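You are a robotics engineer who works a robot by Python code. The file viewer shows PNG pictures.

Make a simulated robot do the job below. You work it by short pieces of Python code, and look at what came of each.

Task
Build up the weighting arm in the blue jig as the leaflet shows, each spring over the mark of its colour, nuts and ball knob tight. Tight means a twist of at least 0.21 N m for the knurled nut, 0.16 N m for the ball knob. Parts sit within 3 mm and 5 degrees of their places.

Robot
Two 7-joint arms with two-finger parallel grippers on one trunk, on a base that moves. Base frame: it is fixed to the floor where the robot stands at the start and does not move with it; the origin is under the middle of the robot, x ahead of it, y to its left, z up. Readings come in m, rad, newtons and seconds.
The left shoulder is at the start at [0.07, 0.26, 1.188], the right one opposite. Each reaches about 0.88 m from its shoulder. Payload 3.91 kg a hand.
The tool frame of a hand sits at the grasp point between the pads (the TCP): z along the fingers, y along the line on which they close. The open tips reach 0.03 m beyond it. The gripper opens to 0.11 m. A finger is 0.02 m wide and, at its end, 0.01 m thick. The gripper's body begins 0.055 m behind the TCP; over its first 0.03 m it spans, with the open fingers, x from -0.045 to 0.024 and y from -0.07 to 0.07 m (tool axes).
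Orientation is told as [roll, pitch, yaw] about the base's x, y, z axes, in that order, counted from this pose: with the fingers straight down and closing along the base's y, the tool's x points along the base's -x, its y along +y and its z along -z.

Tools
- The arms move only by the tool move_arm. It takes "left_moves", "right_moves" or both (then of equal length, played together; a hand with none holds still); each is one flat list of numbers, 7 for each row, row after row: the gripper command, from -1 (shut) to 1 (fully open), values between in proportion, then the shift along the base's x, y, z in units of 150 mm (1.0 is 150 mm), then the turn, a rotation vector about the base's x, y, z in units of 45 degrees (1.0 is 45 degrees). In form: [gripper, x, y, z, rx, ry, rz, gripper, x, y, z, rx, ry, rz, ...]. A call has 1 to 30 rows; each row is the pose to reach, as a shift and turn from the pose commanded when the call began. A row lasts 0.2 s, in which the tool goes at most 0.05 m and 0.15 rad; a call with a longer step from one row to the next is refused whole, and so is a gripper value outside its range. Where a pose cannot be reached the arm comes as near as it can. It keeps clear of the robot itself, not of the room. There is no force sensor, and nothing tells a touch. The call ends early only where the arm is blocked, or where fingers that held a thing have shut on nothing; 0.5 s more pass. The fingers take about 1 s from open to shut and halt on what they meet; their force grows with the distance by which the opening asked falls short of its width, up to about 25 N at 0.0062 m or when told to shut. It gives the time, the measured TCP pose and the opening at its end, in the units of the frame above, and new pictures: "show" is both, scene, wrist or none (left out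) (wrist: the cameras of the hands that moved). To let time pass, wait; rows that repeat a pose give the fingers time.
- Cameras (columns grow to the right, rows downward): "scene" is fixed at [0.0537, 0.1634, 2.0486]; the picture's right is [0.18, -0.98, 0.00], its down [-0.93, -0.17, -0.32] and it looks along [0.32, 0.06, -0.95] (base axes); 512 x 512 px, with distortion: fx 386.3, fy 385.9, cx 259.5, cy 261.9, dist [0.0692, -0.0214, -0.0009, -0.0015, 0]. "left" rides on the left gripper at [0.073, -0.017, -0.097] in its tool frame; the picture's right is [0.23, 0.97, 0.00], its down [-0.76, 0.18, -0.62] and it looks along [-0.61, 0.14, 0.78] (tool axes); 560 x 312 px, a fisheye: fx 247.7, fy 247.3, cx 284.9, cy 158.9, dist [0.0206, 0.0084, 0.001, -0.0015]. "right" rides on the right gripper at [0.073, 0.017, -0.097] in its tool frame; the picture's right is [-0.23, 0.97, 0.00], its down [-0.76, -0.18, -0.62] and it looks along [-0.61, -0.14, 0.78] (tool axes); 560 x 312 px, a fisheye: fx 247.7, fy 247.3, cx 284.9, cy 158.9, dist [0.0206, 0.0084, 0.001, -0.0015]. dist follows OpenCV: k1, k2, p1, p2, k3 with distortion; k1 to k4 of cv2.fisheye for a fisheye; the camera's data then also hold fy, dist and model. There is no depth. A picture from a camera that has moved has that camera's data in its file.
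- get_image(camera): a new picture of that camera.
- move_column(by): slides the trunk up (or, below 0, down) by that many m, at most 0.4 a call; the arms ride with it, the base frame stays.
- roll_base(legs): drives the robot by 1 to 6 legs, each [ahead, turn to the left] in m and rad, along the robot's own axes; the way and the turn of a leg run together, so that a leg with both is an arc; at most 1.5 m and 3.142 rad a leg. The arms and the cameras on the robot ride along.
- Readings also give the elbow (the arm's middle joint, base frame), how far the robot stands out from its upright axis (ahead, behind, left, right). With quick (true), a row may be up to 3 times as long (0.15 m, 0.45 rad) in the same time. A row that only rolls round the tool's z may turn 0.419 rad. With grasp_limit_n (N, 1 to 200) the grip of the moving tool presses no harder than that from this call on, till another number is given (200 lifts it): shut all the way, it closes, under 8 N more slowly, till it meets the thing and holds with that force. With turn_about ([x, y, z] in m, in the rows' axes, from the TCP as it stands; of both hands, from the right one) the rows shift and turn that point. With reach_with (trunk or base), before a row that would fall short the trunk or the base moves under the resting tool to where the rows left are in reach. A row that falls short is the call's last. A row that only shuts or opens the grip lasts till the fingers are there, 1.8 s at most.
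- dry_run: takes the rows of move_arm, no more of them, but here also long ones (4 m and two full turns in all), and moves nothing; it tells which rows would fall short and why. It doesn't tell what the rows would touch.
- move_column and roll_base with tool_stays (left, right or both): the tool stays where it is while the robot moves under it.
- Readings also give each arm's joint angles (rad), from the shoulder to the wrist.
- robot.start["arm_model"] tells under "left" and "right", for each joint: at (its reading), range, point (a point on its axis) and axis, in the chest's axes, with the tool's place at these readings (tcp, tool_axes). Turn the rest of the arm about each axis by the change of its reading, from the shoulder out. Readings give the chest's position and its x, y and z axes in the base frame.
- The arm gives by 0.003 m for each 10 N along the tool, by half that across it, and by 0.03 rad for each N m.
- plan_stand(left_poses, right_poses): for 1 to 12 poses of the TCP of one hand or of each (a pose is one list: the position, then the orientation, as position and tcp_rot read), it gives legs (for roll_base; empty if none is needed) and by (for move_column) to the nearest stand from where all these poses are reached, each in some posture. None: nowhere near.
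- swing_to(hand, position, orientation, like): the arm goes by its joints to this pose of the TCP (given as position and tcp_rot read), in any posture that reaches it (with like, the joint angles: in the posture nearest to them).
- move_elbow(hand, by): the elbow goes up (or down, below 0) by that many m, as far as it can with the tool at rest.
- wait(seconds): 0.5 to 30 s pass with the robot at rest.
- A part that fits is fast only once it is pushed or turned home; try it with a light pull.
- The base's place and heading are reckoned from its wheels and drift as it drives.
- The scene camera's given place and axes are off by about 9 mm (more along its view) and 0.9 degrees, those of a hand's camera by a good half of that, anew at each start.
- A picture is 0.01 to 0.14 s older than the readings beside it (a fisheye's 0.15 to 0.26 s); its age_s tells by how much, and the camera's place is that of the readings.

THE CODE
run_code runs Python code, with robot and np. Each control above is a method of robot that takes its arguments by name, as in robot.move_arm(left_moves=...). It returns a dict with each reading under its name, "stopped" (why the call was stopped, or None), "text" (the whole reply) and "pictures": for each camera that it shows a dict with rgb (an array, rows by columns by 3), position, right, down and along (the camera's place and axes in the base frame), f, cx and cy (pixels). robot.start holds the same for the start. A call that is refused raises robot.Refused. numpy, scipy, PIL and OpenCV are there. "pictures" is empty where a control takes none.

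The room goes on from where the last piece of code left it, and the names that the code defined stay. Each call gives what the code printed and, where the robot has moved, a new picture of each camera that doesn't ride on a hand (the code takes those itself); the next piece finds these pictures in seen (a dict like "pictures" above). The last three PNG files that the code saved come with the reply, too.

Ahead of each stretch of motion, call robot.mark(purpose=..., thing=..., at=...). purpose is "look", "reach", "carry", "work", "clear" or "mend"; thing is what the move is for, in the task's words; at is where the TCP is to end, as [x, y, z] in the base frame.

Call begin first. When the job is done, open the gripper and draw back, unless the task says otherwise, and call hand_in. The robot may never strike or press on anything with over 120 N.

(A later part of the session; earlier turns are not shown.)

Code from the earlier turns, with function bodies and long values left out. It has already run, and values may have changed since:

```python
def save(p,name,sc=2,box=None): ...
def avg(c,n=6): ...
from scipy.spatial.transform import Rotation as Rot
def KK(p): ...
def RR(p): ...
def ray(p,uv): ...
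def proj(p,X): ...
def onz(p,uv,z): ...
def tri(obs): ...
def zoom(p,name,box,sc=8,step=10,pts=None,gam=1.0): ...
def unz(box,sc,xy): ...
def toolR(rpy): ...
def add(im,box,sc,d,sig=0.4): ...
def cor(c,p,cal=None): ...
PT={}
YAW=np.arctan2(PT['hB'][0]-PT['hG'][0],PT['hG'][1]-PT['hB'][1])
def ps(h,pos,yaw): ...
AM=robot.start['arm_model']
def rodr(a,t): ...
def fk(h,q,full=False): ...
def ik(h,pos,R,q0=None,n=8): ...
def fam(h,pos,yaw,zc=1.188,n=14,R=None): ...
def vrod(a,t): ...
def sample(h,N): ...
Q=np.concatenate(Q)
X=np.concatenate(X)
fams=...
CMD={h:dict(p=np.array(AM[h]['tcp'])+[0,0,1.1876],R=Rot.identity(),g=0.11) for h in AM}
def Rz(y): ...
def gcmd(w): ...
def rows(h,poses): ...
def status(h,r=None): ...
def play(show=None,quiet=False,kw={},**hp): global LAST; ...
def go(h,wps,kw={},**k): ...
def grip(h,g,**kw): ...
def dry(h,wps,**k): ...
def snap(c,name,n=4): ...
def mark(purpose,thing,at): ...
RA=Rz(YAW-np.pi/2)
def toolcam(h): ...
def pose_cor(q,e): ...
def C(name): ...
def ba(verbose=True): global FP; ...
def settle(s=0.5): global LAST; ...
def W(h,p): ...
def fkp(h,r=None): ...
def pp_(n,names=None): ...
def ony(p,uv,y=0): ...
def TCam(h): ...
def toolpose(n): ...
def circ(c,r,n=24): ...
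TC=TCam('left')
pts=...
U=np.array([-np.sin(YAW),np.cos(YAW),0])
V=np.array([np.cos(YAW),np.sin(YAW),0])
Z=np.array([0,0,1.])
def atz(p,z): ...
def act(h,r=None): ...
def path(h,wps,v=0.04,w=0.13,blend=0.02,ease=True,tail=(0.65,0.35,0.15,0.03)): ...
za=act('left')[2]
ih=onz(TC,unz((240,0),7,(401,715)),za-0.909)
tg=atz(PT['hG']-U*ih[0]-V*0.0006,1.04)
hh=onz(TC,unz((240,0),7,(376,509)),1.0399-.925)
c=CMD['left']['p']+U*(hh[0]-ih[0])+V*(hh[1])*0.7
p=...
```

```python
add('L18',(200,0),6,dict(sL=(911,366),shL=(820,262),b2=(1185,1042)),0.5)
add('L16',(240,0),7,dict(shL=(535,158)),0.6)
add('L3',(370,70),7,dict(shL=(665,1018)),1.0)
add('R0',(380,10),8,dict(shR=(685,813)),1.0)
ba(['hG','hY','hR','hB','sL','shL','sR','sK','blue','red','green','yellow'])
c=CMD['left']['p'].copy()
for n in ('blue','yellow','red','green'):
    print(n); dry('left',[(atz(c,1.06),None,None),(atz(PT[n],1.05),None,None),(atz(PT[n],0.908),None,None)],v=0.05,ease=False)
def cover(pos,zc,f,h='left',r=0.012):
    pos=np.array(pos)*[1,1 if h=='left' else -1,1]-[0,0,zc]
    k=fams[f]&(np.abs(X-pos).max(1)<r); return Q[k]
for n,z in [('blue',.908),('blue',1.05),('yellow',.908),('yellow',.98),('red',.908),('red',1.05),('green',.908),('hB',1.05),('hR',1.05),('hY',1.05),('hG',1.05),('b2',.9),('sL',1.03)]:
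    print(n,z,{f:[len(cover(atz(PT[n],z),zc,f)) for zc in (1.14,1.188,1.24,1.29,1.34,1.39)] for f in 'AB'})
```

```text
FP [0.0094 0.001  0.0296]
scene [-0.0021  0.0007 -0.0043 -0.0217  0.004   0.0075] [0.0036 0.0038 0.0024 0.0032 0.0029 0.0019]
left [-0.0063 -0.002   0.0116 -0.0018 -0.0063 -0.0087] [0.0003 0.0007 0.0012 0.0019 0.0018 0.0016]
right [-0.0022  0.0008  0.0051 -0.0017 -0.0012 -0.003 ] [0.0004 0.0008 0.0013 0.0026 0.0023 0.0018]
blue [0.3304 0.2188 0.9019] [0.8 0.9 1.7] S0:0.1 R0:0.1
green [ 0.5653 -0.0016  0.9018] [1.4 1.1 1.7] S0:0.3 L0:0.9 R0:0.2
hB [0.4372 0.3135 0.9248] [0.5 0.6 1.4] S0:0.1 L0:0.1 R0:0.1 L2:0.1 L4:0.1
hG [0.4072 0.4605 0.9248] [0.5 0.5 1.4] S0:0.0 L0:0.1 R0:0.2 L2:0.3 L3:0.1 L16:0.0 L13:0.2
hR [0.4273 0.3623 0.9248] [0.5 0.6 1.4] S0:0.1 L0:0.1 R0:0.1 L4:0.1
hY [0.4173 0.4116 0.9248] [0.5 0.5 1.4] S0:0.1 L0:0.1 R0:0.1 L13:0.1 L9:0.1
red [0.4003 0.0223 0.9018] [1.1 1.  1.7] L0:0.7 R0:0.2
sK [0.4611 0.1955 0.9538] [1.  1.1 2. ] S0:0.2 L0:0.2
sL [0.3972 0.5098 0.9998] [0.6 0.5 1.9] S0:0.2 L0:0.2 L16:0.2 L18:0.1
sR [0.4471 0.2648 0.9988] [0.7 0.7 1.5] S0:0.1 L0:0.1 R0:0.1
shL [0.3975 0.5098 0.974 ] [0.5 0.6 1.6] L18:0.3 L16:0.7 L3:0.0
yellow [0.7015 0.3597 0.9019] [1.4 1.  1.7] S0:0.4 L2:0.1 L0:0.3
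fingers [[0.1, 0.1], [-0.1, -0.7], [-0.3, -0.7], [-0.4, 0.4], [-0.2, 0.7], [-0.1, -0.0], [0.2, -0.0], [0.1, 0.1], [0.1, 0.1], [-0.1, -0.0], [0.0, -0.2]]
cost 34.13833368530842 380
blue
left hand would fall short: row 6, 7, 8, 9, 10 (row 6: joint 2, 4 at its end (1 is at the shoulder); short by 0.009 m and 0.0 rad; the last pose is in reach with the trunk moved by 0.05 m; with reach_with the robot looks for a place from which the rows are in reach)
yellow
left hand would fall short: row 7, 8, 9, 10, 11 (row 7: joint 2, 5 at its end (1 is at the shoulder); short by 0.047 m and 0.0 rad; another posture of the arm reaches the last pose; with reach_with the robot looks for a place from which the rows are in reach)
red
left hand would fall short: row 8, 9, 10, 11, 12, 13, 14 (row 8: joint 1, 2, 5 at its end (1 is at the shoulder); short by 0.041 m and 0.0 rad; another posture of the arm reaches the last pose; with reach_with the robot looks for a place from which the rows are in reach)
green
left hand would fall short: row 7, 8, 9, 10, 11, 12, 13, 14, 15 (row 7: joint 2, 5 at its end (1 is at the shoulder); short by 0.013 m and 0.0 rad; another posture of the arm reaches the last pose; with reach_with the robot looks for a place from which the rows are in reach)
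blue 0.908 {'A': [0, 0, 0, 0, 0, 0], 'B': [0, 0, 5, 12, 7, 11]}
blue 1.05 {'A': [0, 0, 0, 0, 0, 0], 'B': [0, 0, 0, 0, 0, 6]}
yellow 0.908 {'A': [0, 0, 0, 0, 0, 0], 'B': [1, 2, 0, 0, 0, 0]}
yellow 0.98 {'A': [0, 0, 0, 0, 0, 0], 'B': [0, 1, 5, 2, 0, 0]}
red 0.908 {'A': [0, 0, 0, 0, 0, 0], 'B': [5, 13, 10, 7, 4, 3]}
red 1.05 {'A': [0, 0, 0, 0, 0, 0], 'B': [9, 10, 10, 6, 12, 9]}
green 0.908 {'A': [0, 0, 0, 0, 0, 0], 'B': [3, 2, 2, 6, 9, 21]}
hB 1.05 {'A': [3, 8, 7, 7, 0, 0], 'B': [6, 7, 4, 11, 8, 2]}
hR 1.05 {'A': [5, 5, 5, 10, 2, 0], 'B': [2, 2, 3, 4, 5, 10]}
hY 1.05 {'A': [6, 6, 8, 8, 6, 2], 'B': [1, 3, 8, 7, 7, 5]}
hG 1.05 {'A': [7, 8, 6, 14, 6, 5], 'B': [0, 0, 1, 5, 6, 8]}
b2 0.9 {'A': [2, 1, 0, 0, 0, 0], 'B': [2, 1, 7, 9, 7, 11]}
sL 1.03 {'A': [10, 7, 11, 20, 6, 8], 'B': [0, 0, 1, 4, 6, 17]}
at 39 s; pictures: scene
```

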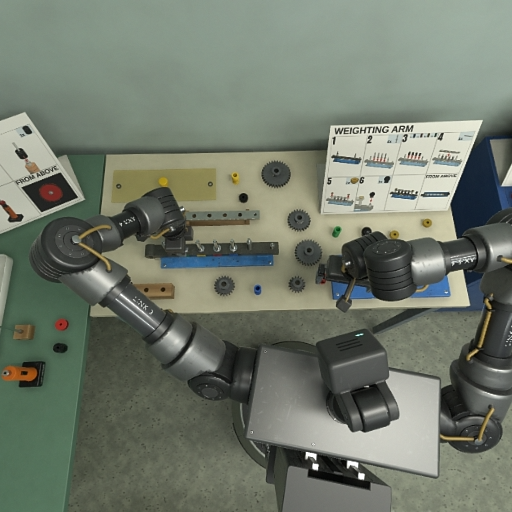

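```python
from scipy.optimize import minimize
def best(h,pos,R,zc,q0,base=(0,0,0)):
    lo,hi=np.array(AM[h]['range']).T; B=Rz(base[2]).inv()
    pos=B.apply(np.array(pos)-[base[0],base[1],zc]); M=(B*R).as_matrix()@np.diag([-1.,1,-1])
    def f(x):
        p,Qm=fk(h,x[:7]); return np.r_[p-pos,0.3*Rot.from_matrix(Qm@M.T).as_rotvec()]
    def J(x):
        p,Qm,pts,axs=fk(h,x[:7],True); return np.c_[np.r_[np.cross(axs,p-pts).T,0.3*axs.T],np.zeros(6)]
    s=minimize(lambda x:-x[7],np.r_[q0,0],jac=lambda x:np.r_[np.zeros(7),-1],method='SLSQP',constraints=[dict(type='eq',fun=f,jac=J),dict(type='ineq',fun=lambda x:np.r_[x[:6]-lo[:6]-x[7],hi[:6]-x[:6]-x[7]])],bounds=[(a-1.3,a+1.3) for a in q0[:6]]+[(None,None)]*2,options=dict(maxiter=60))
    return (s.x[7] if np.linalg.norm(f(s.x))<1e-3 else -9),s.x[:7]
qB=np.array([1.8,0.5,-2.0,1.8,-0.9,0.1,1.6])
for n,z in [('blue',.908),('blue',.98),('blue',1.08),('yellow',.908),('yellow',.98),('red',.908),('red',1.05),('green',.908),('hB',1.05),('hR',1.05),('hY',1.05),('hG',1.05),('hG',.975),('b2',.9),('sL',1.03)]:
    o=[best('left',atz(PT[n],z),RA,zc,qB) for zc in (1.188,1.24,1.29,1.34,1.39)]
    print(n,z,np.round([x[0] for x in o],2),o[2][1].round(2))
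print('tilted')
for tl in (15,25):
  for n,z in [('yellow',.908),('yellow',.98),('hY',1.05),('hY',.975)]:
    R=Rz(YAW)*Rot.from_euler('y',-np.radians(tl))
    o=[best('left',atz(PT[n],z),R,zc,qB) for zc in (1.188,1.24,1.29,1.34,1.39)]
    print(tl,n,z,np.round([x[0] for x in o],2),o[2][1].round(2))
for bs in [(0,0,-.15),(0,0,-.26),(.06,0,0),(.09,0,0)]:
  print(bs)
  for n,z in [('yellow',.908),('hY',1.05),('hG',1.05),('b2',.9),('n1',.9),('green',.908),('red',.908),('hR',1.05),('sL',1.04)]:
    o=[best('left',atz(PT[n],z),RA,zc,qB,bs) for zc in (1.188,1.24,1.29,1.34,1.39)]
    print('  ',n,z,np.round([x[0] for x in o],2),o[2][1].round(2))
```

```text
blue 0.908 [-0.01  0.06  0.15  0.27  0.41] [ 1.71  0.38 -2.41  2.36 -0.87 -0.42  1.97]
blue 0.98 [-0.06 -0.03  0.02  0.11  0.22] [ 2.01  0.28 -2.54  2.49 -0.69 -0.29  2.05]
blue 1.08 [-0.02 -0.05 -0.06 -0.03  0.02] [ 2.42  0.24 -2.62  2.57 -0.5  -0.01  2.05]
yellow 0.908 [ 0.04 -0.02 -0.16 -9.   -9.  ] [ 1.51  0.18 -2.73  0.5  -0.67  0.89  1.02]
yellow 0.98 [-0.04  0.03  0.02 -0.09 -0.31] [ 1.62  0.19 -2.55  0.5  -1.01  0.84  0.74]
red 0.908 [0.39 0.38 0.38 0.38 0.38] [ 1.6  -0.03 -2.06  1.86 -1.09 -0.11  2.05]
red 1.05 [0.45 0.43 0.41 0.39 0.38] [ 1.96  0.01 -1.96  2.03 -1.06  0.18  2.2 ]
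green 0.908 [0.29 0.28 0.27 0.25 0.19] [ 1.51 -0.13 -1.97  1.04 -1.2   0.14  1.41]
hB 1.05 [0.3  0.32 0.34 0.36 0.38] [ 2.07  0.76 -2.23  2.17 -1.13  0.13  1.52]
hR 1.05 [0.24 0.27 0.29 0.33 0.37] [ 2.11  0.9  -2.27  2.17 -1.17  0.12  1.38]
hY 1.05 [0.17 0.21 0.25 0.29 0.35] [ 2.16  1.03 -2.32  2.14 -1.22  0.12  1.22]
hG 1.05 [0.09 0.14 0.19 0.26 0.33] [ 2.22  1.14 -2.37  2.08 -1.28  0.13  1.05]
hG 0.975 [0.16 0.22 0.29 0.37 0.45] [ 1.93  1.16 -2.27  2.02 -1.17 -0.03  1.01]
b2 0.9 [0.33 0.38 0.43 0.48 0.53] [ 1.6   0.77 -2.13  1.42 -1.03  0.1   0.87]
sL 1.03 [0.03 0.09 0.16 0.25 0.35] [ 2.22  1.25 -2.4   1.98 -1.3   0.09  0.86]
tilted
15 yellow 0.908 [0.44 0.48 0.53 0.58 0.48] [ 1.5   0.45 -2.04  0.9  -0.94  0.08  2.32]
15 yellow 0.98 [0.38 0.42 0.46 0.51 0.55] [ 1.67  0.48 -2.1   1.03 -1.    0.13  2.4 ]
15 hY 1.05 [0.18 0.17 0.19 0.23 0.31] [ 2.22  1.09 -2.38  2.33 -1.16 -0.2   2.89]
15 hY 0.975 [0.17 0.21 0.27 0.35 0.45] [ 1.72  1.16 -2.02  2.25 -1.2  -0.39  2.8 ]
25 yellow 0.908 [0.51 0.57 0.62 0.69 0.76] [ 1.47  0.56 -1.94  1.13 -0.84 -0.21  2.36]
25 yellow 0.98 [0.45 0.49 0.54 0.6  0.66] [ 1.65  0.59 -2.02  1.25 -0.92 -0.15  2.46]
25 hY 1.05 [0.06 0.05 0.08 0.14 0.22] [ 2.26  1.1  -2.48  2.43 -1.09 -0.44  2.94]
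25 hY 0.975 [0.06 0.11 0.18 0.27 0.39] [ 1.89  1.15 -2.33  2.34 -0.99 -0.64  2.8 ]
(0, 0, -0.15)
   yellow 0.908 [ 0.29  0.34  0.38  0.33 -0.06] [ 1.51  0.51 -2.19  0.69 -1.09  0.44  0.66]
   hY 1.05 [0.   0.05 0.11 0.19 0.29] [ 2.37  1.29 -2.46  2.25 -1.36  0.09  1.23]
   hG 1.05 [-0.14 -0.1  -9.    0.1   0.24] [ 2.6   1.44 -2.6   2.17 -1.5   0.08  1.03]
   b2 0.9 [0.29 0.36 0.42 0.5  0.56] [ 1.62  1.02 -2.14  1.57 -1.04  0.03  0.9 ]
   n1 0.9 [-0.14 -0.2  -0.48 -9.   -9.  ] [ 1.48 -0.58 -3.05  0.5  -0.25  0.98  2.28]
   green 0.908 [0.42 0.43 0.43 0.45 0.43] [ 1.61  0.07 -2.13  1.35 -1.03  0.15  1.66]
   red 0.908 [0.36 0.42 0.43 0.43 0.43] [ 1.63  0.1  -2.13  2.01 -1.03 -0.17  2.19]
   hR 1.05 [0.12 0.15 0.2  0.25 0.32] [ 2.24  1.14 -2.37  2.3  -1.27  0.08  1.41]
   sL 1.04 [-0.52 -0.34 -0.14 -0.42 -0.53] [ 0.75  1.59 -0.7   2.06 -1.61  0.04  0.82]
(0, 0, -0.26)
   yellow 0.908 [0.29 0.35 0.41 0.46 0.5 ] [ 1.56  0.74 -2.16  0.94 -1.06  0.33  0.74]
   hY 1.05 [-0.27 -0.22 -0.15 -9.    0.2 ] [ 2.81  1.54 -2.72  2.32 -1.62  0.08  1.22]
   hG 1.05 [-0.55 -0.25 -0.17  0.04  0.16] [ 1.39  1.68 -1.3   2.23 -1.63  0.07  1.  ]
   b2 0.9 [0.22 0.32 0.42 0.51 0.59] [ 1.63  1.21 -2.15  1.66 -1.05 -0.02  0.89]
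   n1 0.9 [ 0.06  0.04 -0.   -0.23 -9.  ] [ 1.53 -0.4  -2.57  0.64 -0.81  0.7   1.81]
   green 0.908 [0.42 0.43 0.44 0.45 0.48] [ 1.62  0.23 -2.13  1.5  -1.03  0.08  1.74]
   red 0.908 [0.25 0.31 0.4  0.42 0.43] [ 1.61  0.22 -2.13  2.11 -1.07 -0.24  2.28]
   hR 1.05 [-0.03  0.01  0.07  0.16  0.26] [ 2.45  1.34 -2.5   2.38 -1.4   0.08  1.42]
   sL 1.04 [ -9.   -10.21  -9.    -0.12  -9.  ] [ 1.59  1.8  -1.52  2.94 -1.77 -0.62  1.41]
(0.06, 0, 0)
   yellow 0.908 [0.33 0.37 0.4  0.44 0.46] [ 1.56  0.44 -2.16  0.94 -1.06  0.33  0.79]
   hY 1.05 [0.13 0.14 0.16 0.2  0.27] [ 2.27  1.12 -2.41  2.36 -1.24  0.07  1.32]
   hG 1.05 [0.01 0.06 0.12 0.19 0.29] [ 2.36  1.28 -2.45  2.29 -1.35  0.09  1.12]
   b2 0.9 [0.32 0.37 0.43 0.48 0.54] [ 1.62  0.9  -2.14  1.68 -1.04 -0.03  0.97]
   n1 0.9 [-0.3  -0.33 -0.36 -9.   -9.  ] [ 1.48 -0.76 -2.92  0.52 -0.48  0.92  2.12]
   green 0.908 [0.34 0.34 0.33 0.32 0.31] [ 1.55 -0.07 -2.01  1.39 -1.14  0.06  1.68]
   red 0.908 [0.33 0.33 0.33 0.34 0.35] [ 1.57 -0.07 -2.05  2.04 -1.14 -0.21  2.26]
   hR 1.05 [0.12 0.1  0.12 0.16 0.24] [ 2.25  0.92 -2.45  2.39 -1.08  0.05  1.51]
   sL 1.04 [-0.11 -0.06  0.03  0.14  0.28] [ 2.47  1.41 -2.54  2.18 -1.44  0.06  0.91]
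(0.09, 0, 0)
   yellow 0.908 [0.34 0.38 0.42 0.46 0.5 ] [ 1.59  0.53 -2.15  1.16 -1.05  0.23  0.89]
   hY 1.05 [0.05 0.04 0.05 0.1  0.18] [ 2.37  1.15 -2.51  2.46 -1.22  0.04  1.37]
   hG 1.05 [-0.04 -0.    0.06  0.15  0.25] [ 2.46  1.35 -2.5   2.39 -1.4   0.08  1.16]
   b2 0.9 [0.31 0.36 0.42 0.48 0.55] [ 1.62  0.95 -2.14  1.8  -1.05 -0.09  1.01]
   n1 0.9 [-0.25 -0.28 -0.32 -0.36 -9.  ] [ 1.54 -0.73 -2.61  0.66 -0.77  0.72  1.92]
   green 0.908 [0.35 0.35 0.34 0.33 0.33] [ 1.57 -0.06 -2.02  1.52 -1.13  0.01  1.79]
   red 0.908 [0.24 0.29 0.29 0.3  0.32] [ 1.55 -0.11 -2.04  2.11 -1.17 -0.26  2.38]
   hR 1.05 [ 0.01 -0.    0.02  0.06  0.14] [ 2.32  0.92 -2.55  2.5  -1.03  0.    1.56]
   sL 1.04 [-0.21 -0.18 -0.09 -9.   -9.  ] [ 2.68  1.52 -2.65  2.27 -1.56  0.05  0.92]
at 39 s; pictures: none, as the robot has not moved
```

```python
c=CMD['left']['p'].copy()
mark('clear','fourth plunger',c+Z*0.18)
LAST=robot.move_column(by=0.18)
for h in CMD: CMD[h]['p']=CMD[h]['p']+Z*0.18; status(h)
print(LAST['text'])
qa=np.array(LAST['left_joint angles']); zc=LAST['chest position'][2]
m,qb=best('left',(0.38,0.25,1.10),RA,zc,qB); print(m,qb)
for f in np.linspace(0,1,9):
    pp,R,pts_,_=fk('left',qa+(qb-qa)*f,True); print((pp+Z*zc).round(3),R[:,2].round(2),'elbow',(pts_[3]+Z*zc).round(2))
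```

```text
t 42.1 left [0.4057 0.4589 1.1643] err mm [-0.7 -0.7 -0.7] rot err [ 0.003 -0.004 -0.001] yaw -1.372 gap 0.0456 q [-0.552, 2.257, 0.215, 2.122, -0.901, 0.265, 1.112] chest 1.3672 
t 42.1 right [0.3164 0.0059 1.3579] err mm [-0.2  0.1 -1.2] rot err [-0.001 -0.001 -0.001] yaw -0.001 gap 0.1098 q [2.236, 0.019, -1.318, 2.026, -1.461, 0.702, -2.578] chest 1.3672 
time_s: 42.1
left_position: [0.4057, 0.4589, 1.1643]
left_tcp_rot: [0.004, 0.002, -1.372]
left_finger_gap: 0.0456
left_joint angles: [-0.552, 2.257, 0.215, 2.122, -0.901, 0.265, 1.112]
left_elbow: [0.2227, 0.5483, 1.5592]
right_position: [0.3164, 0.0059, 1.3579]
right_tcp_rot: [-0.001, -0.001, -0.001]
right_finger_gap: 0.1098
right_joint angles: [2.236, 0.019, -1.318, 2.026, -1.461, 0.702, -2.578]
right_elbow: [0.3627, -0.2393, 1.6083]
trunk travel left (down, up): [-0.878, 0.062]
robot x, y, heading: [-0.0006, -0.0003, -0.002]
stands out: [0.466, 0.284, 0.633, 0.323]
chest position: [0.0011, 0.0009, 1.3672]
chest axes: [[1.0, 0.0, -0.0005], [0.0, 1.0, -0.0003], [0.0005, 0.0003, 1.0]]
0.12812964035339364 [ 2.114   0.4996 -2.4375  2.3851 -0.8385 -0.0466  1.855 ]
[0.406 0.459 1.164] [ 0.  0. -1.] elbow [0.22 0.55 1.56]
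[0.359 0.504 1.149] [ 0.08 -0.11 -0.99] elbow [0.14 0.6  1.52]
[0.332 0.482 1.103] [ 0.14 -0.29 -0.95] elbow [0.09 0.63 1.45]
[0.335 0.408 1.063] [ 0.15 -0.48 -0.87] elbow [0.09 0.64 1.37]
[0.348 0.312 1.049] [ 0.08 -0.62 -0.78] elbow [0.15 0.63 1.31]
[0.352 0.226 1.055] [-0.04 -0.65 -0.76] elbow [0.23 0.59 1.29]
[0.346 0.18  1.064] [-0.14 -0.55 -0.82] elbow [0.32 0.55 1.33]
[0.351 0.189 1.071] [-0.14 -0.32 -0.94] elbow [0.37 0.49 1.41]
[0.38 0.25 1.1 ] [-0. -0. -1.] elbow [0.37 0.42 1.52]
at 42 s; pictures: scene
```

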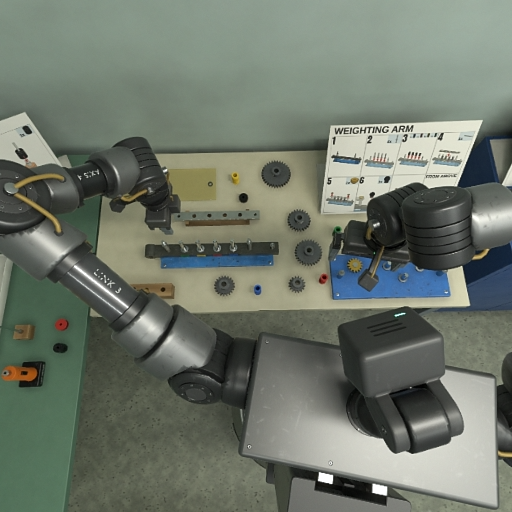

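```python
s=snap('scene','S19'); zoom(s,'b.png',(140,200,350,310),7)
mark('reach','blue spring',atz(PT['blue'],0.908))
tg=np.array([0.385,0.25,1.11]); m,qb=best('left',tg,RA,zc,qB)
LAST=robot.swing_to(hand='left',position=tg.tolist(),orientation=[0,0,float(YAW-np.pi/2)],like=qb.tolist())
CMD['left']['p']=tg.copy(); status('left')
dry('left',[(atz(PT['blue'],0.975),None,0.05),(atz(PT['blue'],0.908),None,None),(atz(PT['blue'],0.97),None,None),((0.385,0.28,1.06),None,None),(atz(PT['hB'],1.06),None,None),(atz(PT['hB'],0.975),None,None)],v=.05)
```

```text
t 47.7 left [0.3856 0.2501 1.1095] err mm [ 0.6  0.1 -0.5] rot err [-0.006 -0.     0.004] yaw -1.367 gap 0.0456 q [2.1, 0.55, -2.349, 2.381, -0.923, -0.009, 1.852] chest 1.3675 
every row is in reach
at 48 s; pictures: scene, b.png
```

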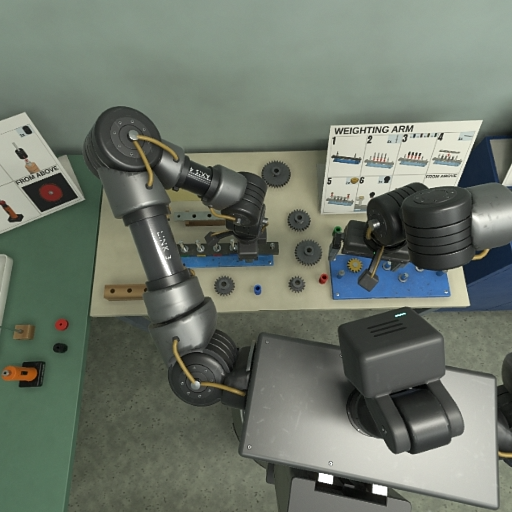

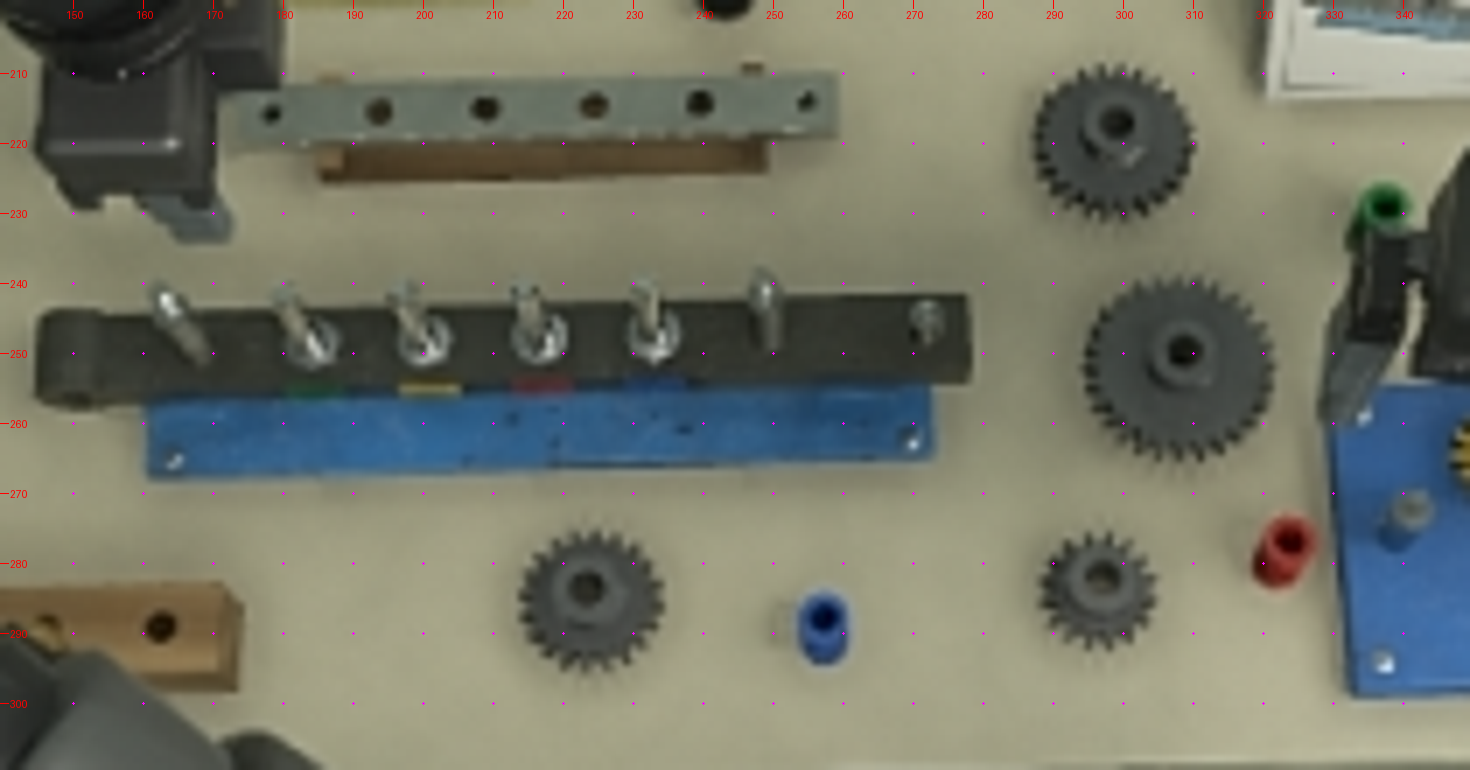

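```python
add('S19',(140,200),7,dict(red=(1291,540),green=(1387,206)),0.3)
wr=[((0.45,-0.32,1.25),Rz(-0.4),0.06)]
dry('right',wr)
play(left=path('left',[(atz(PT['blue'],0.99),None,0.05),(atz(PT['blue'],0.955),None,None)],v=.03),right=path('right',wr,v=.048))
print(act('left'))
p=snap('left','L20'); zoom(p,'a.png',(200,0,560,240),5,20,gam=.7,pts=pp_('L20'))
q=snap('right','R20'); save(q,'b.png',3)
```

```text
every row is in reach
t 51.2 left [0.3303 0.2191 0.9555] err mm [-0.1  0.3  0.5] rot err [ 0.001 -0.002  0.003] yaw -1.368 gap 0.0483 q [1.499, 0.482, -2.189, 2.292, -1.093, -0.463, 1.918] chest 1.3677 
t 51.2 right [ 0.4494 -0.3191  1.2491] err mm [-0.6  0.9 -0.9] rot err [-0.    -0.001 -0.004] yaw -0.404 gap 0.0599 q [2.543, 0.6, -2.562, 2.124, -0.909, 0.485, -3.014] chest 1.3677 
[0.3308 0.2188 0.9558]
at 51 s; pictures: scene, a.png, b.png
```

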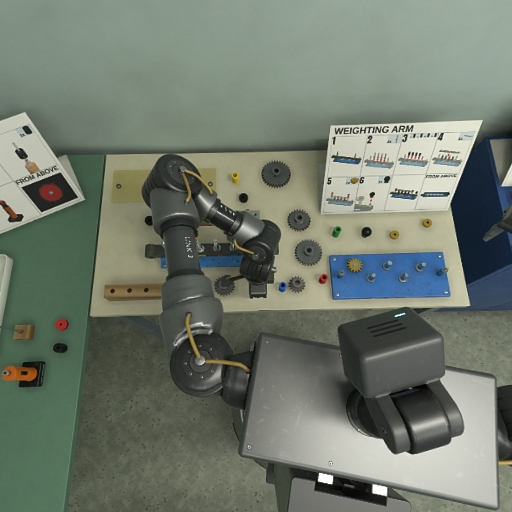

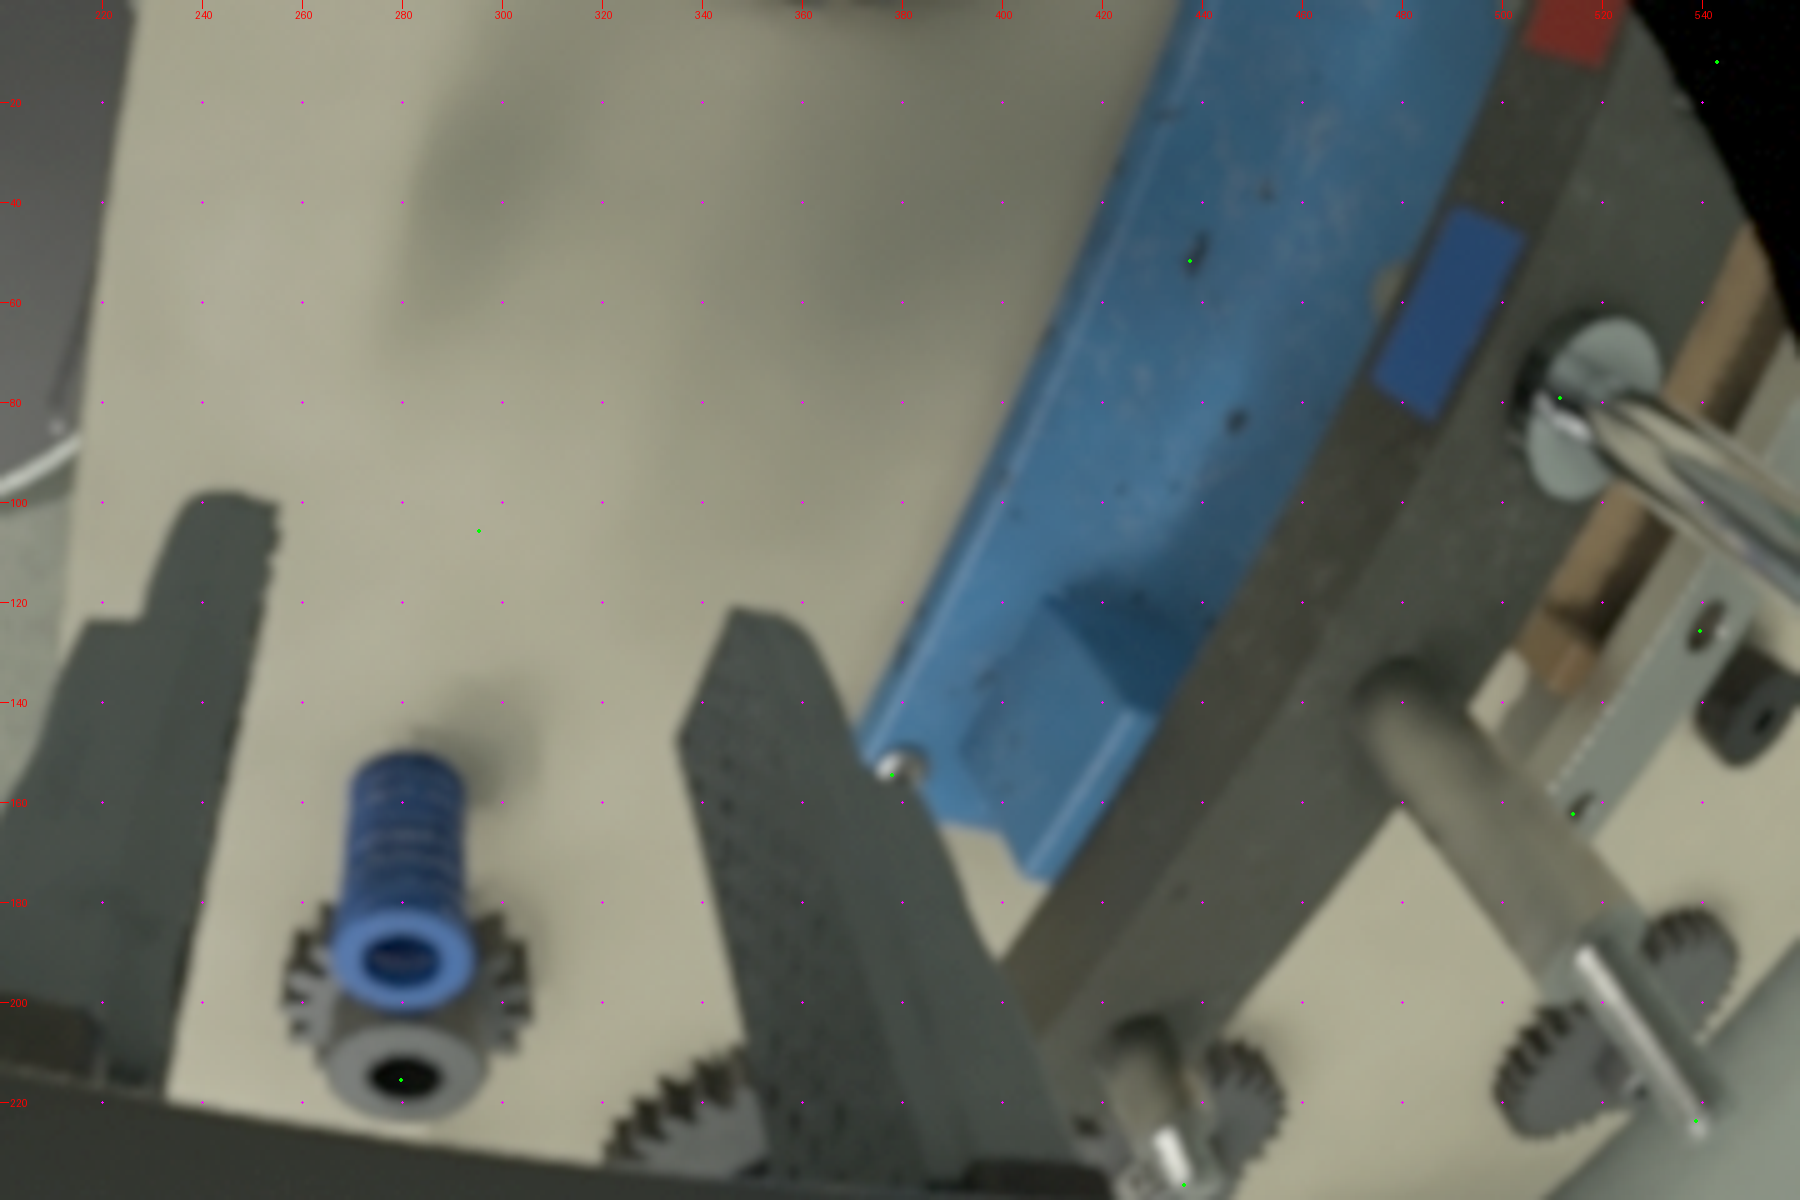

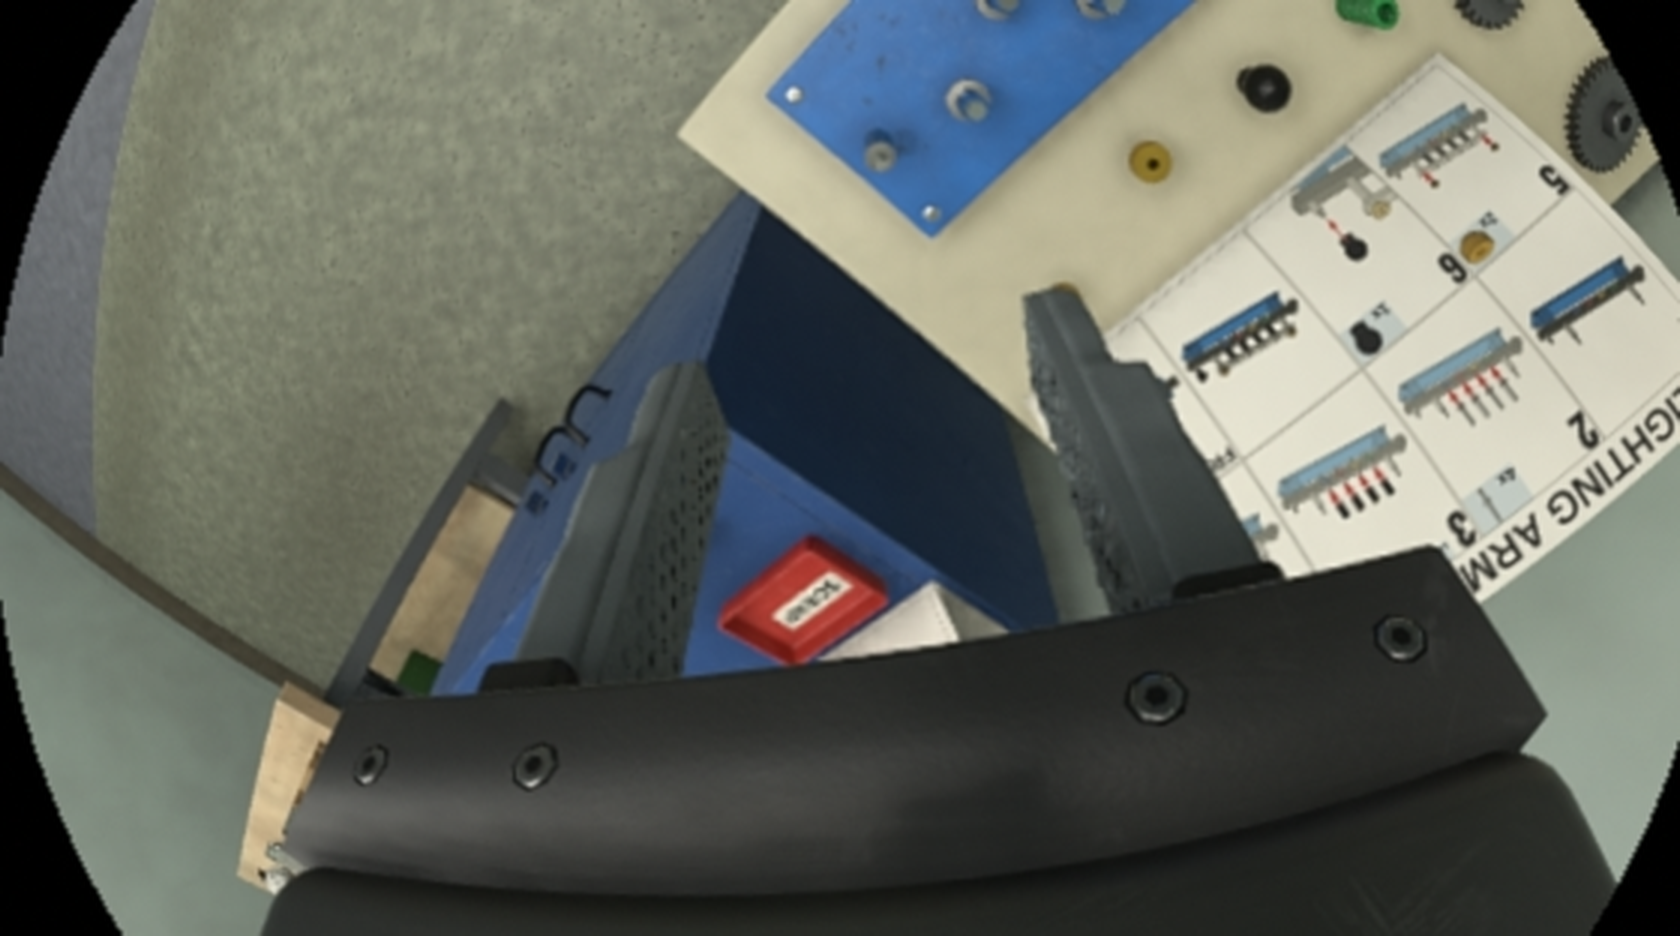

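```python
s2=snap('scene','S20'); zoom(s2,'b.png',(215,150,460,310),7,pts=pp_('S20'))
add('L20',(200,0),5,dict(g16=(405,1077),s3=(1197,253),b4=(1706,625),b5=(1579,808),jR=(900,770),blue2=(402,960)))
add('R20',(0,0),3,dict(n1=(1153,163),ball=(1267,88),green=(1386,12)),0.6)
print(onz(C('L20'),unz((200,0),5,(402,960)),0.902))
zoom(p,'a.png',(440,20,560,140),8,20,gam=.7,pts=proj(C('L20'),np.r_[circ(PT['hB'],.012),circ(PT['hB']+Z*.004,.012)]))
print(LAST['text'])
```

```text
[0.3532 0.1444 0.902 ]
time_s: 51.2
left_position: [0.3303, 0.2191, 0.9555]
left_tcp_rot: [0.002, 0.001, -1.368]
left_finger_gap: 0.0483
left_joint angles: [1.499, 0.482, -2.189, 2.292, -1.093, -0.463, 1.918]
left_elbow: [0.4162, 0.415, 1.3243]
right_position: [0.4494, -0.3191, 1.2491]
right_tcp_rot: [0.0, -0.001, -0.404]
right_finger_gap: 0.0599
right_joint angles: [2.543, 0.6, -2.562, 2.124, -0.909, 0.485, -3.014]
right_elbow: [0.2728, -0.4609, 1.6179]
left joints allow a turn about the tool's z of: [4.887, -1.047]
right joints allow a turn about the tool's z of: [5.934, 0.0]
trunk travel left (down, up): [-0.878, 0.062]
robot x, y, heading: [-0.0006, -0.0003, -0.002]
stands out: [0.497, 0.284, 0.491, 0.539]
chest position: [0.0006, 0.0011, 1.3677]
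chest axes: [[1.0, 0.0, -0.0001], [0.0, 1.0, -0.0005], [0.0001, 0.0005, 1.0]]
at 51 s; pictures: b.png, a.png
```

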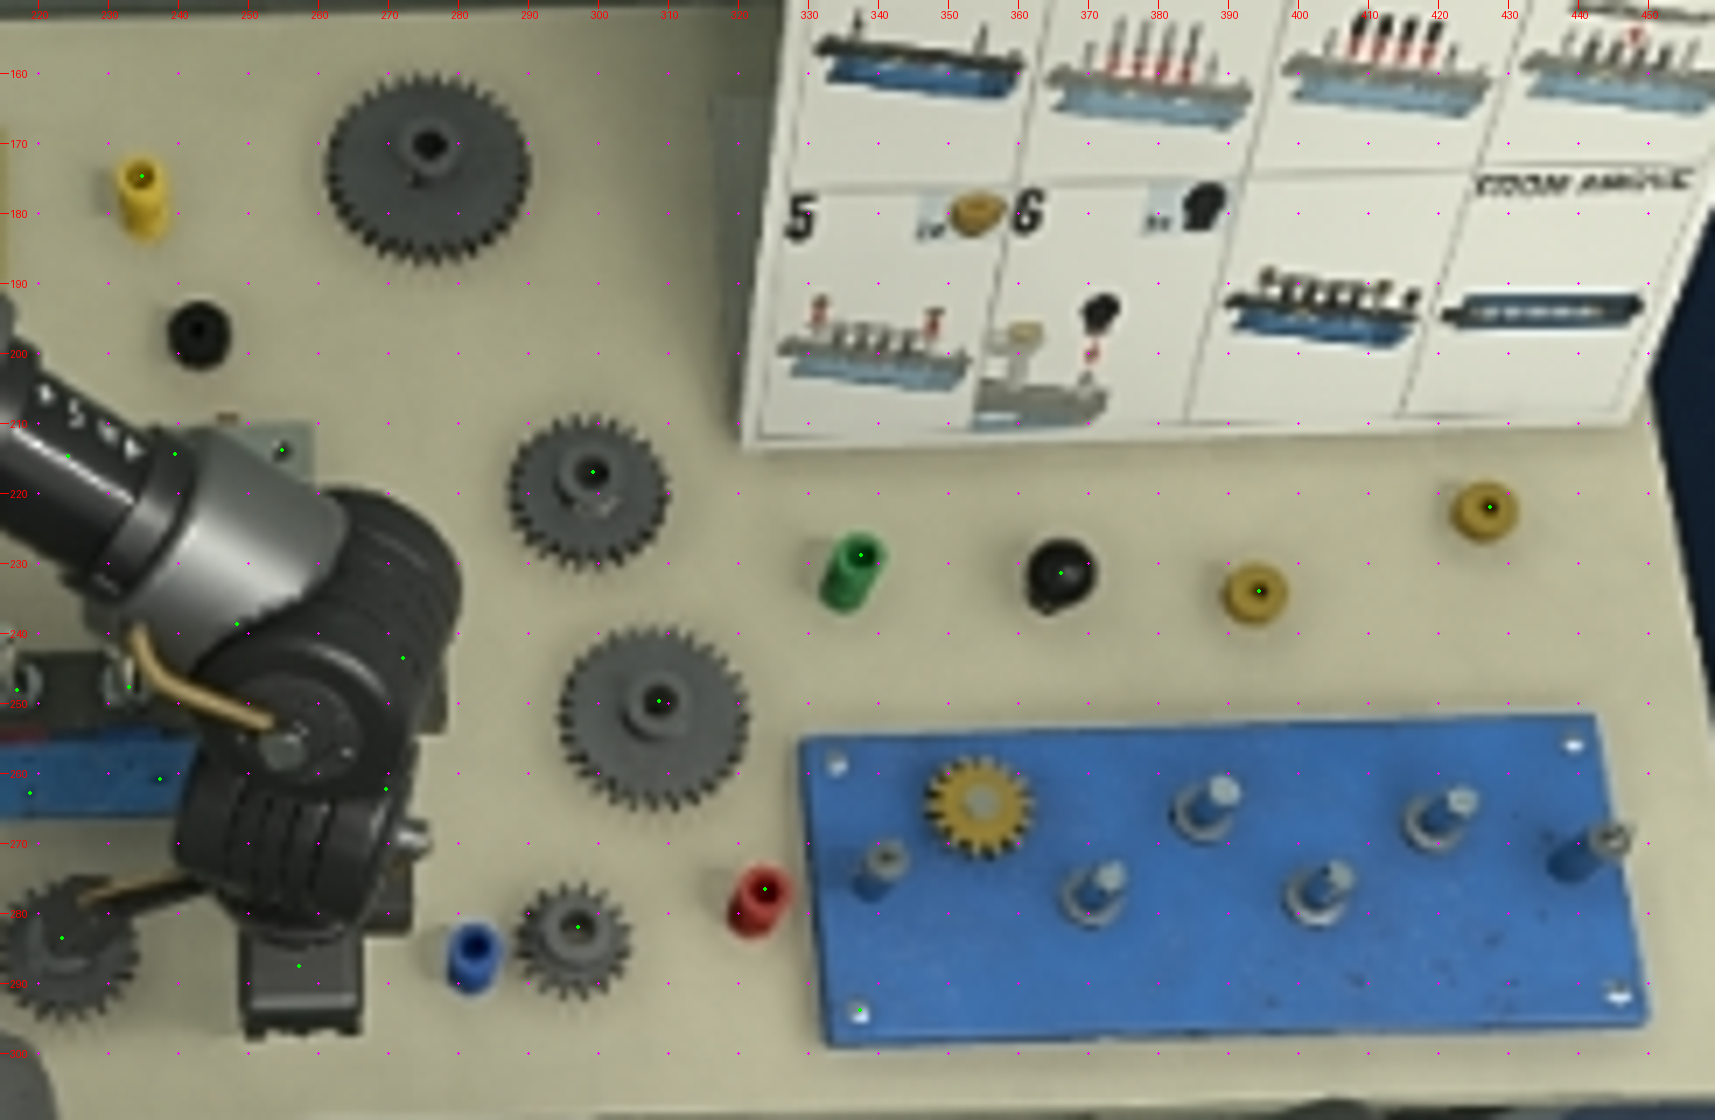

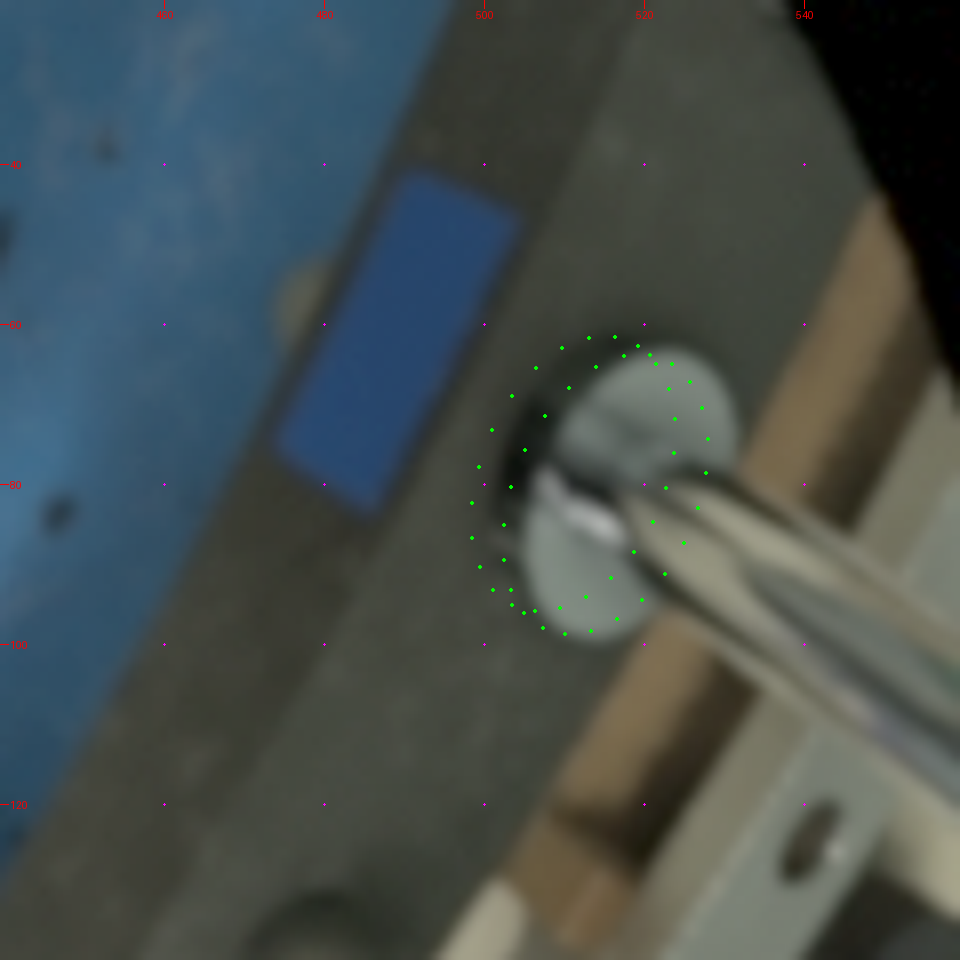

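```python
add('S20',(215,150),7,dict(blue2=(477,946)),0.3)
ba(['blue2','red','green','yellow','n1','n2','ball','hB'])
tg=atz(PT['blue2'],0.909)
mark('reach','blue spring',tg)
go('left',[(atz(tg,0.952),None,None),(atz(tg,0.943),None,None)],v=.03,blend=.008); print(act('left'))
p=snap('left','L21'); zoom(p,'a.png',(220,40,400,220),6,20,gam=.7,pts=pp_('L21'))
```

```text
FP [0.0094 0.0009 0.0296]
scene [-0.0023  0.0004 -0.0026 -0.0218  0.0038  0.0065] [0.0034 0.0037 0.0021 0.0031 0.0027 0.0015]
left [-0.0064 -0.002   0.0119 -0.0017 -0.0057 -0.0088] [0.0003 0.0007 0.0012 0.0018 0.0017 0.0015]
right [-0.0022  0.0008  0.0056 -0.0017 -0.0008 -0.0039] [0.0004 0.0007 0.0012 0.0024 0.0022 0.0014]
ball [ 0.5805 -0.0951  0.8839] [1.4 1.  2.1] S0:0.1 L0:0.1 R0:0.2 R20:0.1
blue2 [0.3529 0.144  0.9027] [0.7 1.1 1.8] L20:0.0 S20:0.0
green [ 0.5653 -0.0007  0.9023] [1.1 0.9 1.6] S0:0.3 L0:1.1 R0:0.2 S19:0.1 R20:0.3
hB [0.4373 0.3139 0.925 ] [0.5 0.6 1.4] S0:0.1 L0:0.1 R0:0.1 L2:0.1 L4:0.1
n1 [ 0.5908 -0.1875  0.875 ] [1.6 1.2 2.5] S0:0.1 R0:0.2 R20:0.1
n2 [ 0.6506 -0.2891  0.875 ] [2.  1.7 2.5] S0:0.1 R0:0.1
red [0.4004 0.0229 0.9023] [0.9 0.8 1.6] L0:0.9 R0:0.1 S19:0.1
yellow [0.7009 0.3602 0.9024] [1.3 0.9 1.6] S0:0.4 L2:0.1 L0:0.3
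fingers [[0.2, 0.1], [-0.1, -0.8], [-0.4, -0.8], [-0.5, 0.3], [-0.3, 0.6], [-0.1, -0.0], [0.3, -0.1], [0.0, 0.1], [-0.1, 0.1], [-0.1, 0.1], [0.0, -0.1]]
cost 37.37800315113697 416
t 53.5 left [0.3526 0.1429 0.9423] err mm [-0.3 -1.1 -0.7] rot err [ 0.001 -0.002  0.001] yaw -1.370 gap 0.0483 q [1.468, 0.267, -2.136, 2.128, -1.101, -0.387, 1.997] chest 1.3687 
[0.353  0.1428 0.9429]
at 54 s; pictures: scene, a.png
```

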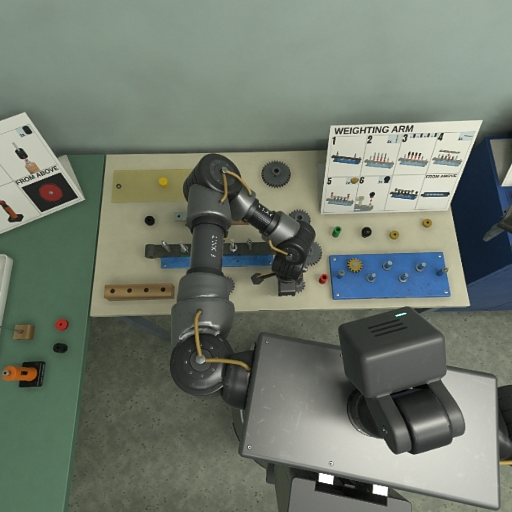

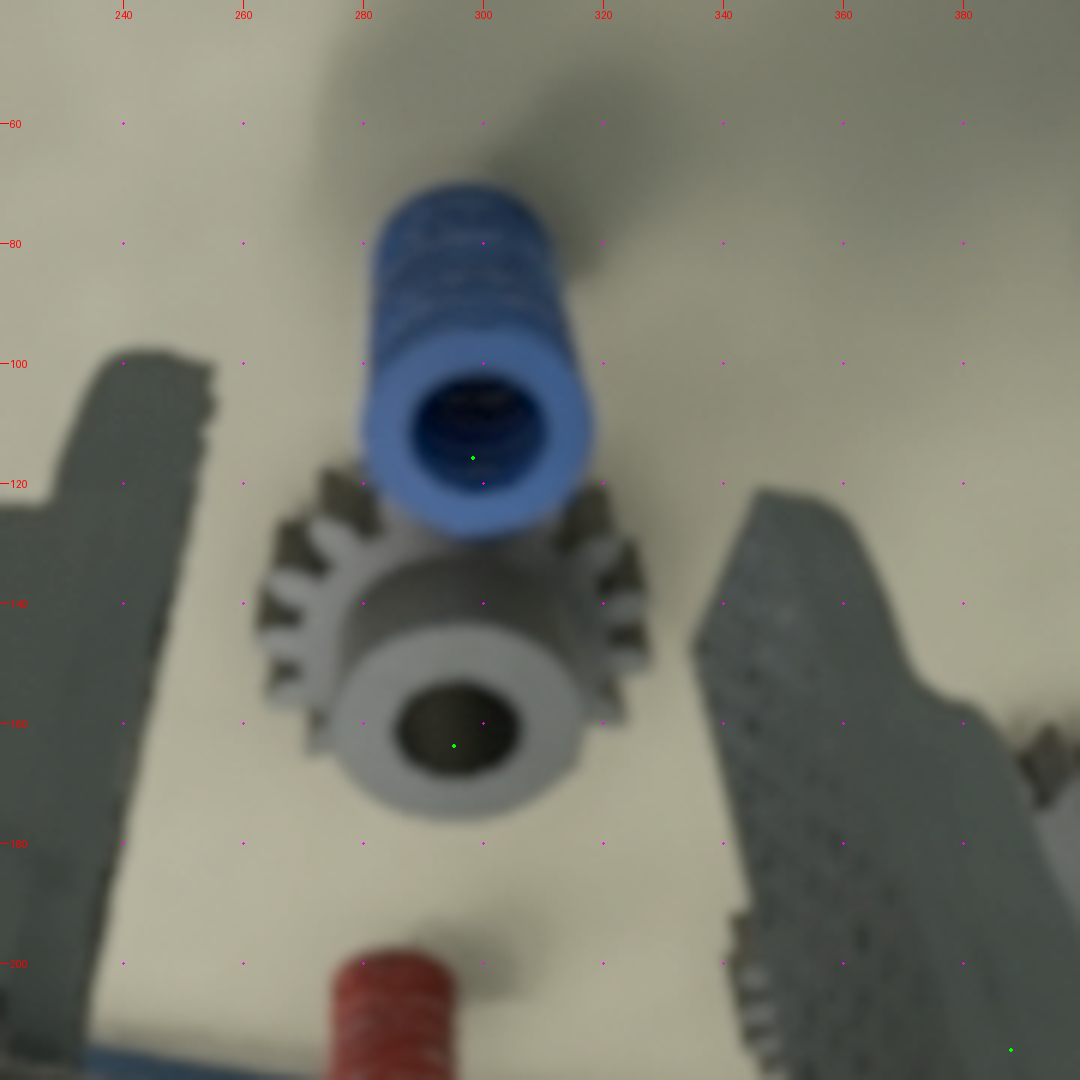

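```python
add('L21',(220,40),6,dict(blue2=(480,432),g16=(458,729)))
TC=TCam('left')
hh=onz(TC,unz((220,40),6,(480,432)),0.9429-0.9023); print(hh)
c=CMD['left']['p']+U*(hh[0]-0.0006)+V*hh[1]
go('left',[(atz(c,0.909),None,0.042)],v=.02,tail=(.6,.25,.05)); grip('left',0.0); print(act('left'))
p=snap('left','L22'); za=act('left')[2]
zoom(p,'a.png',(220,40,400,220),6,20,gam=.7,pts=proj(TC,np.r_[circ((0,0,za-.9023),.011),circ((0,0,za-.9023),.0065),circ((0,0,za-.8615),.011)]))
```

```text
[0.0028 0.0009 0.0406]
t 55.0 left [0.3529 0.1464 0.9084] err mm [-0.5  0.  -0.6] rot err [0.001 0.    0.001] yaw -1.370 gap 0.0424 q [1.391, 0.279, -2.157, 2.047, -1.065, -0.433, 1.909] chest 1.3687 
t 55.7 left [0.3533 0.1463 0.9082] err mm [-0.1 -0.1 -0.8] rot err [0.003 0.001 0.003] yaw -1.368 gap 0.0213 q [1.391, 0.279, -2.157, 2.044, -1.063, -0.431, 1.906] chest 1.3687 
[0.3536 0.1465 0.9089]
at 56 s; pictures: scene, a.png
```

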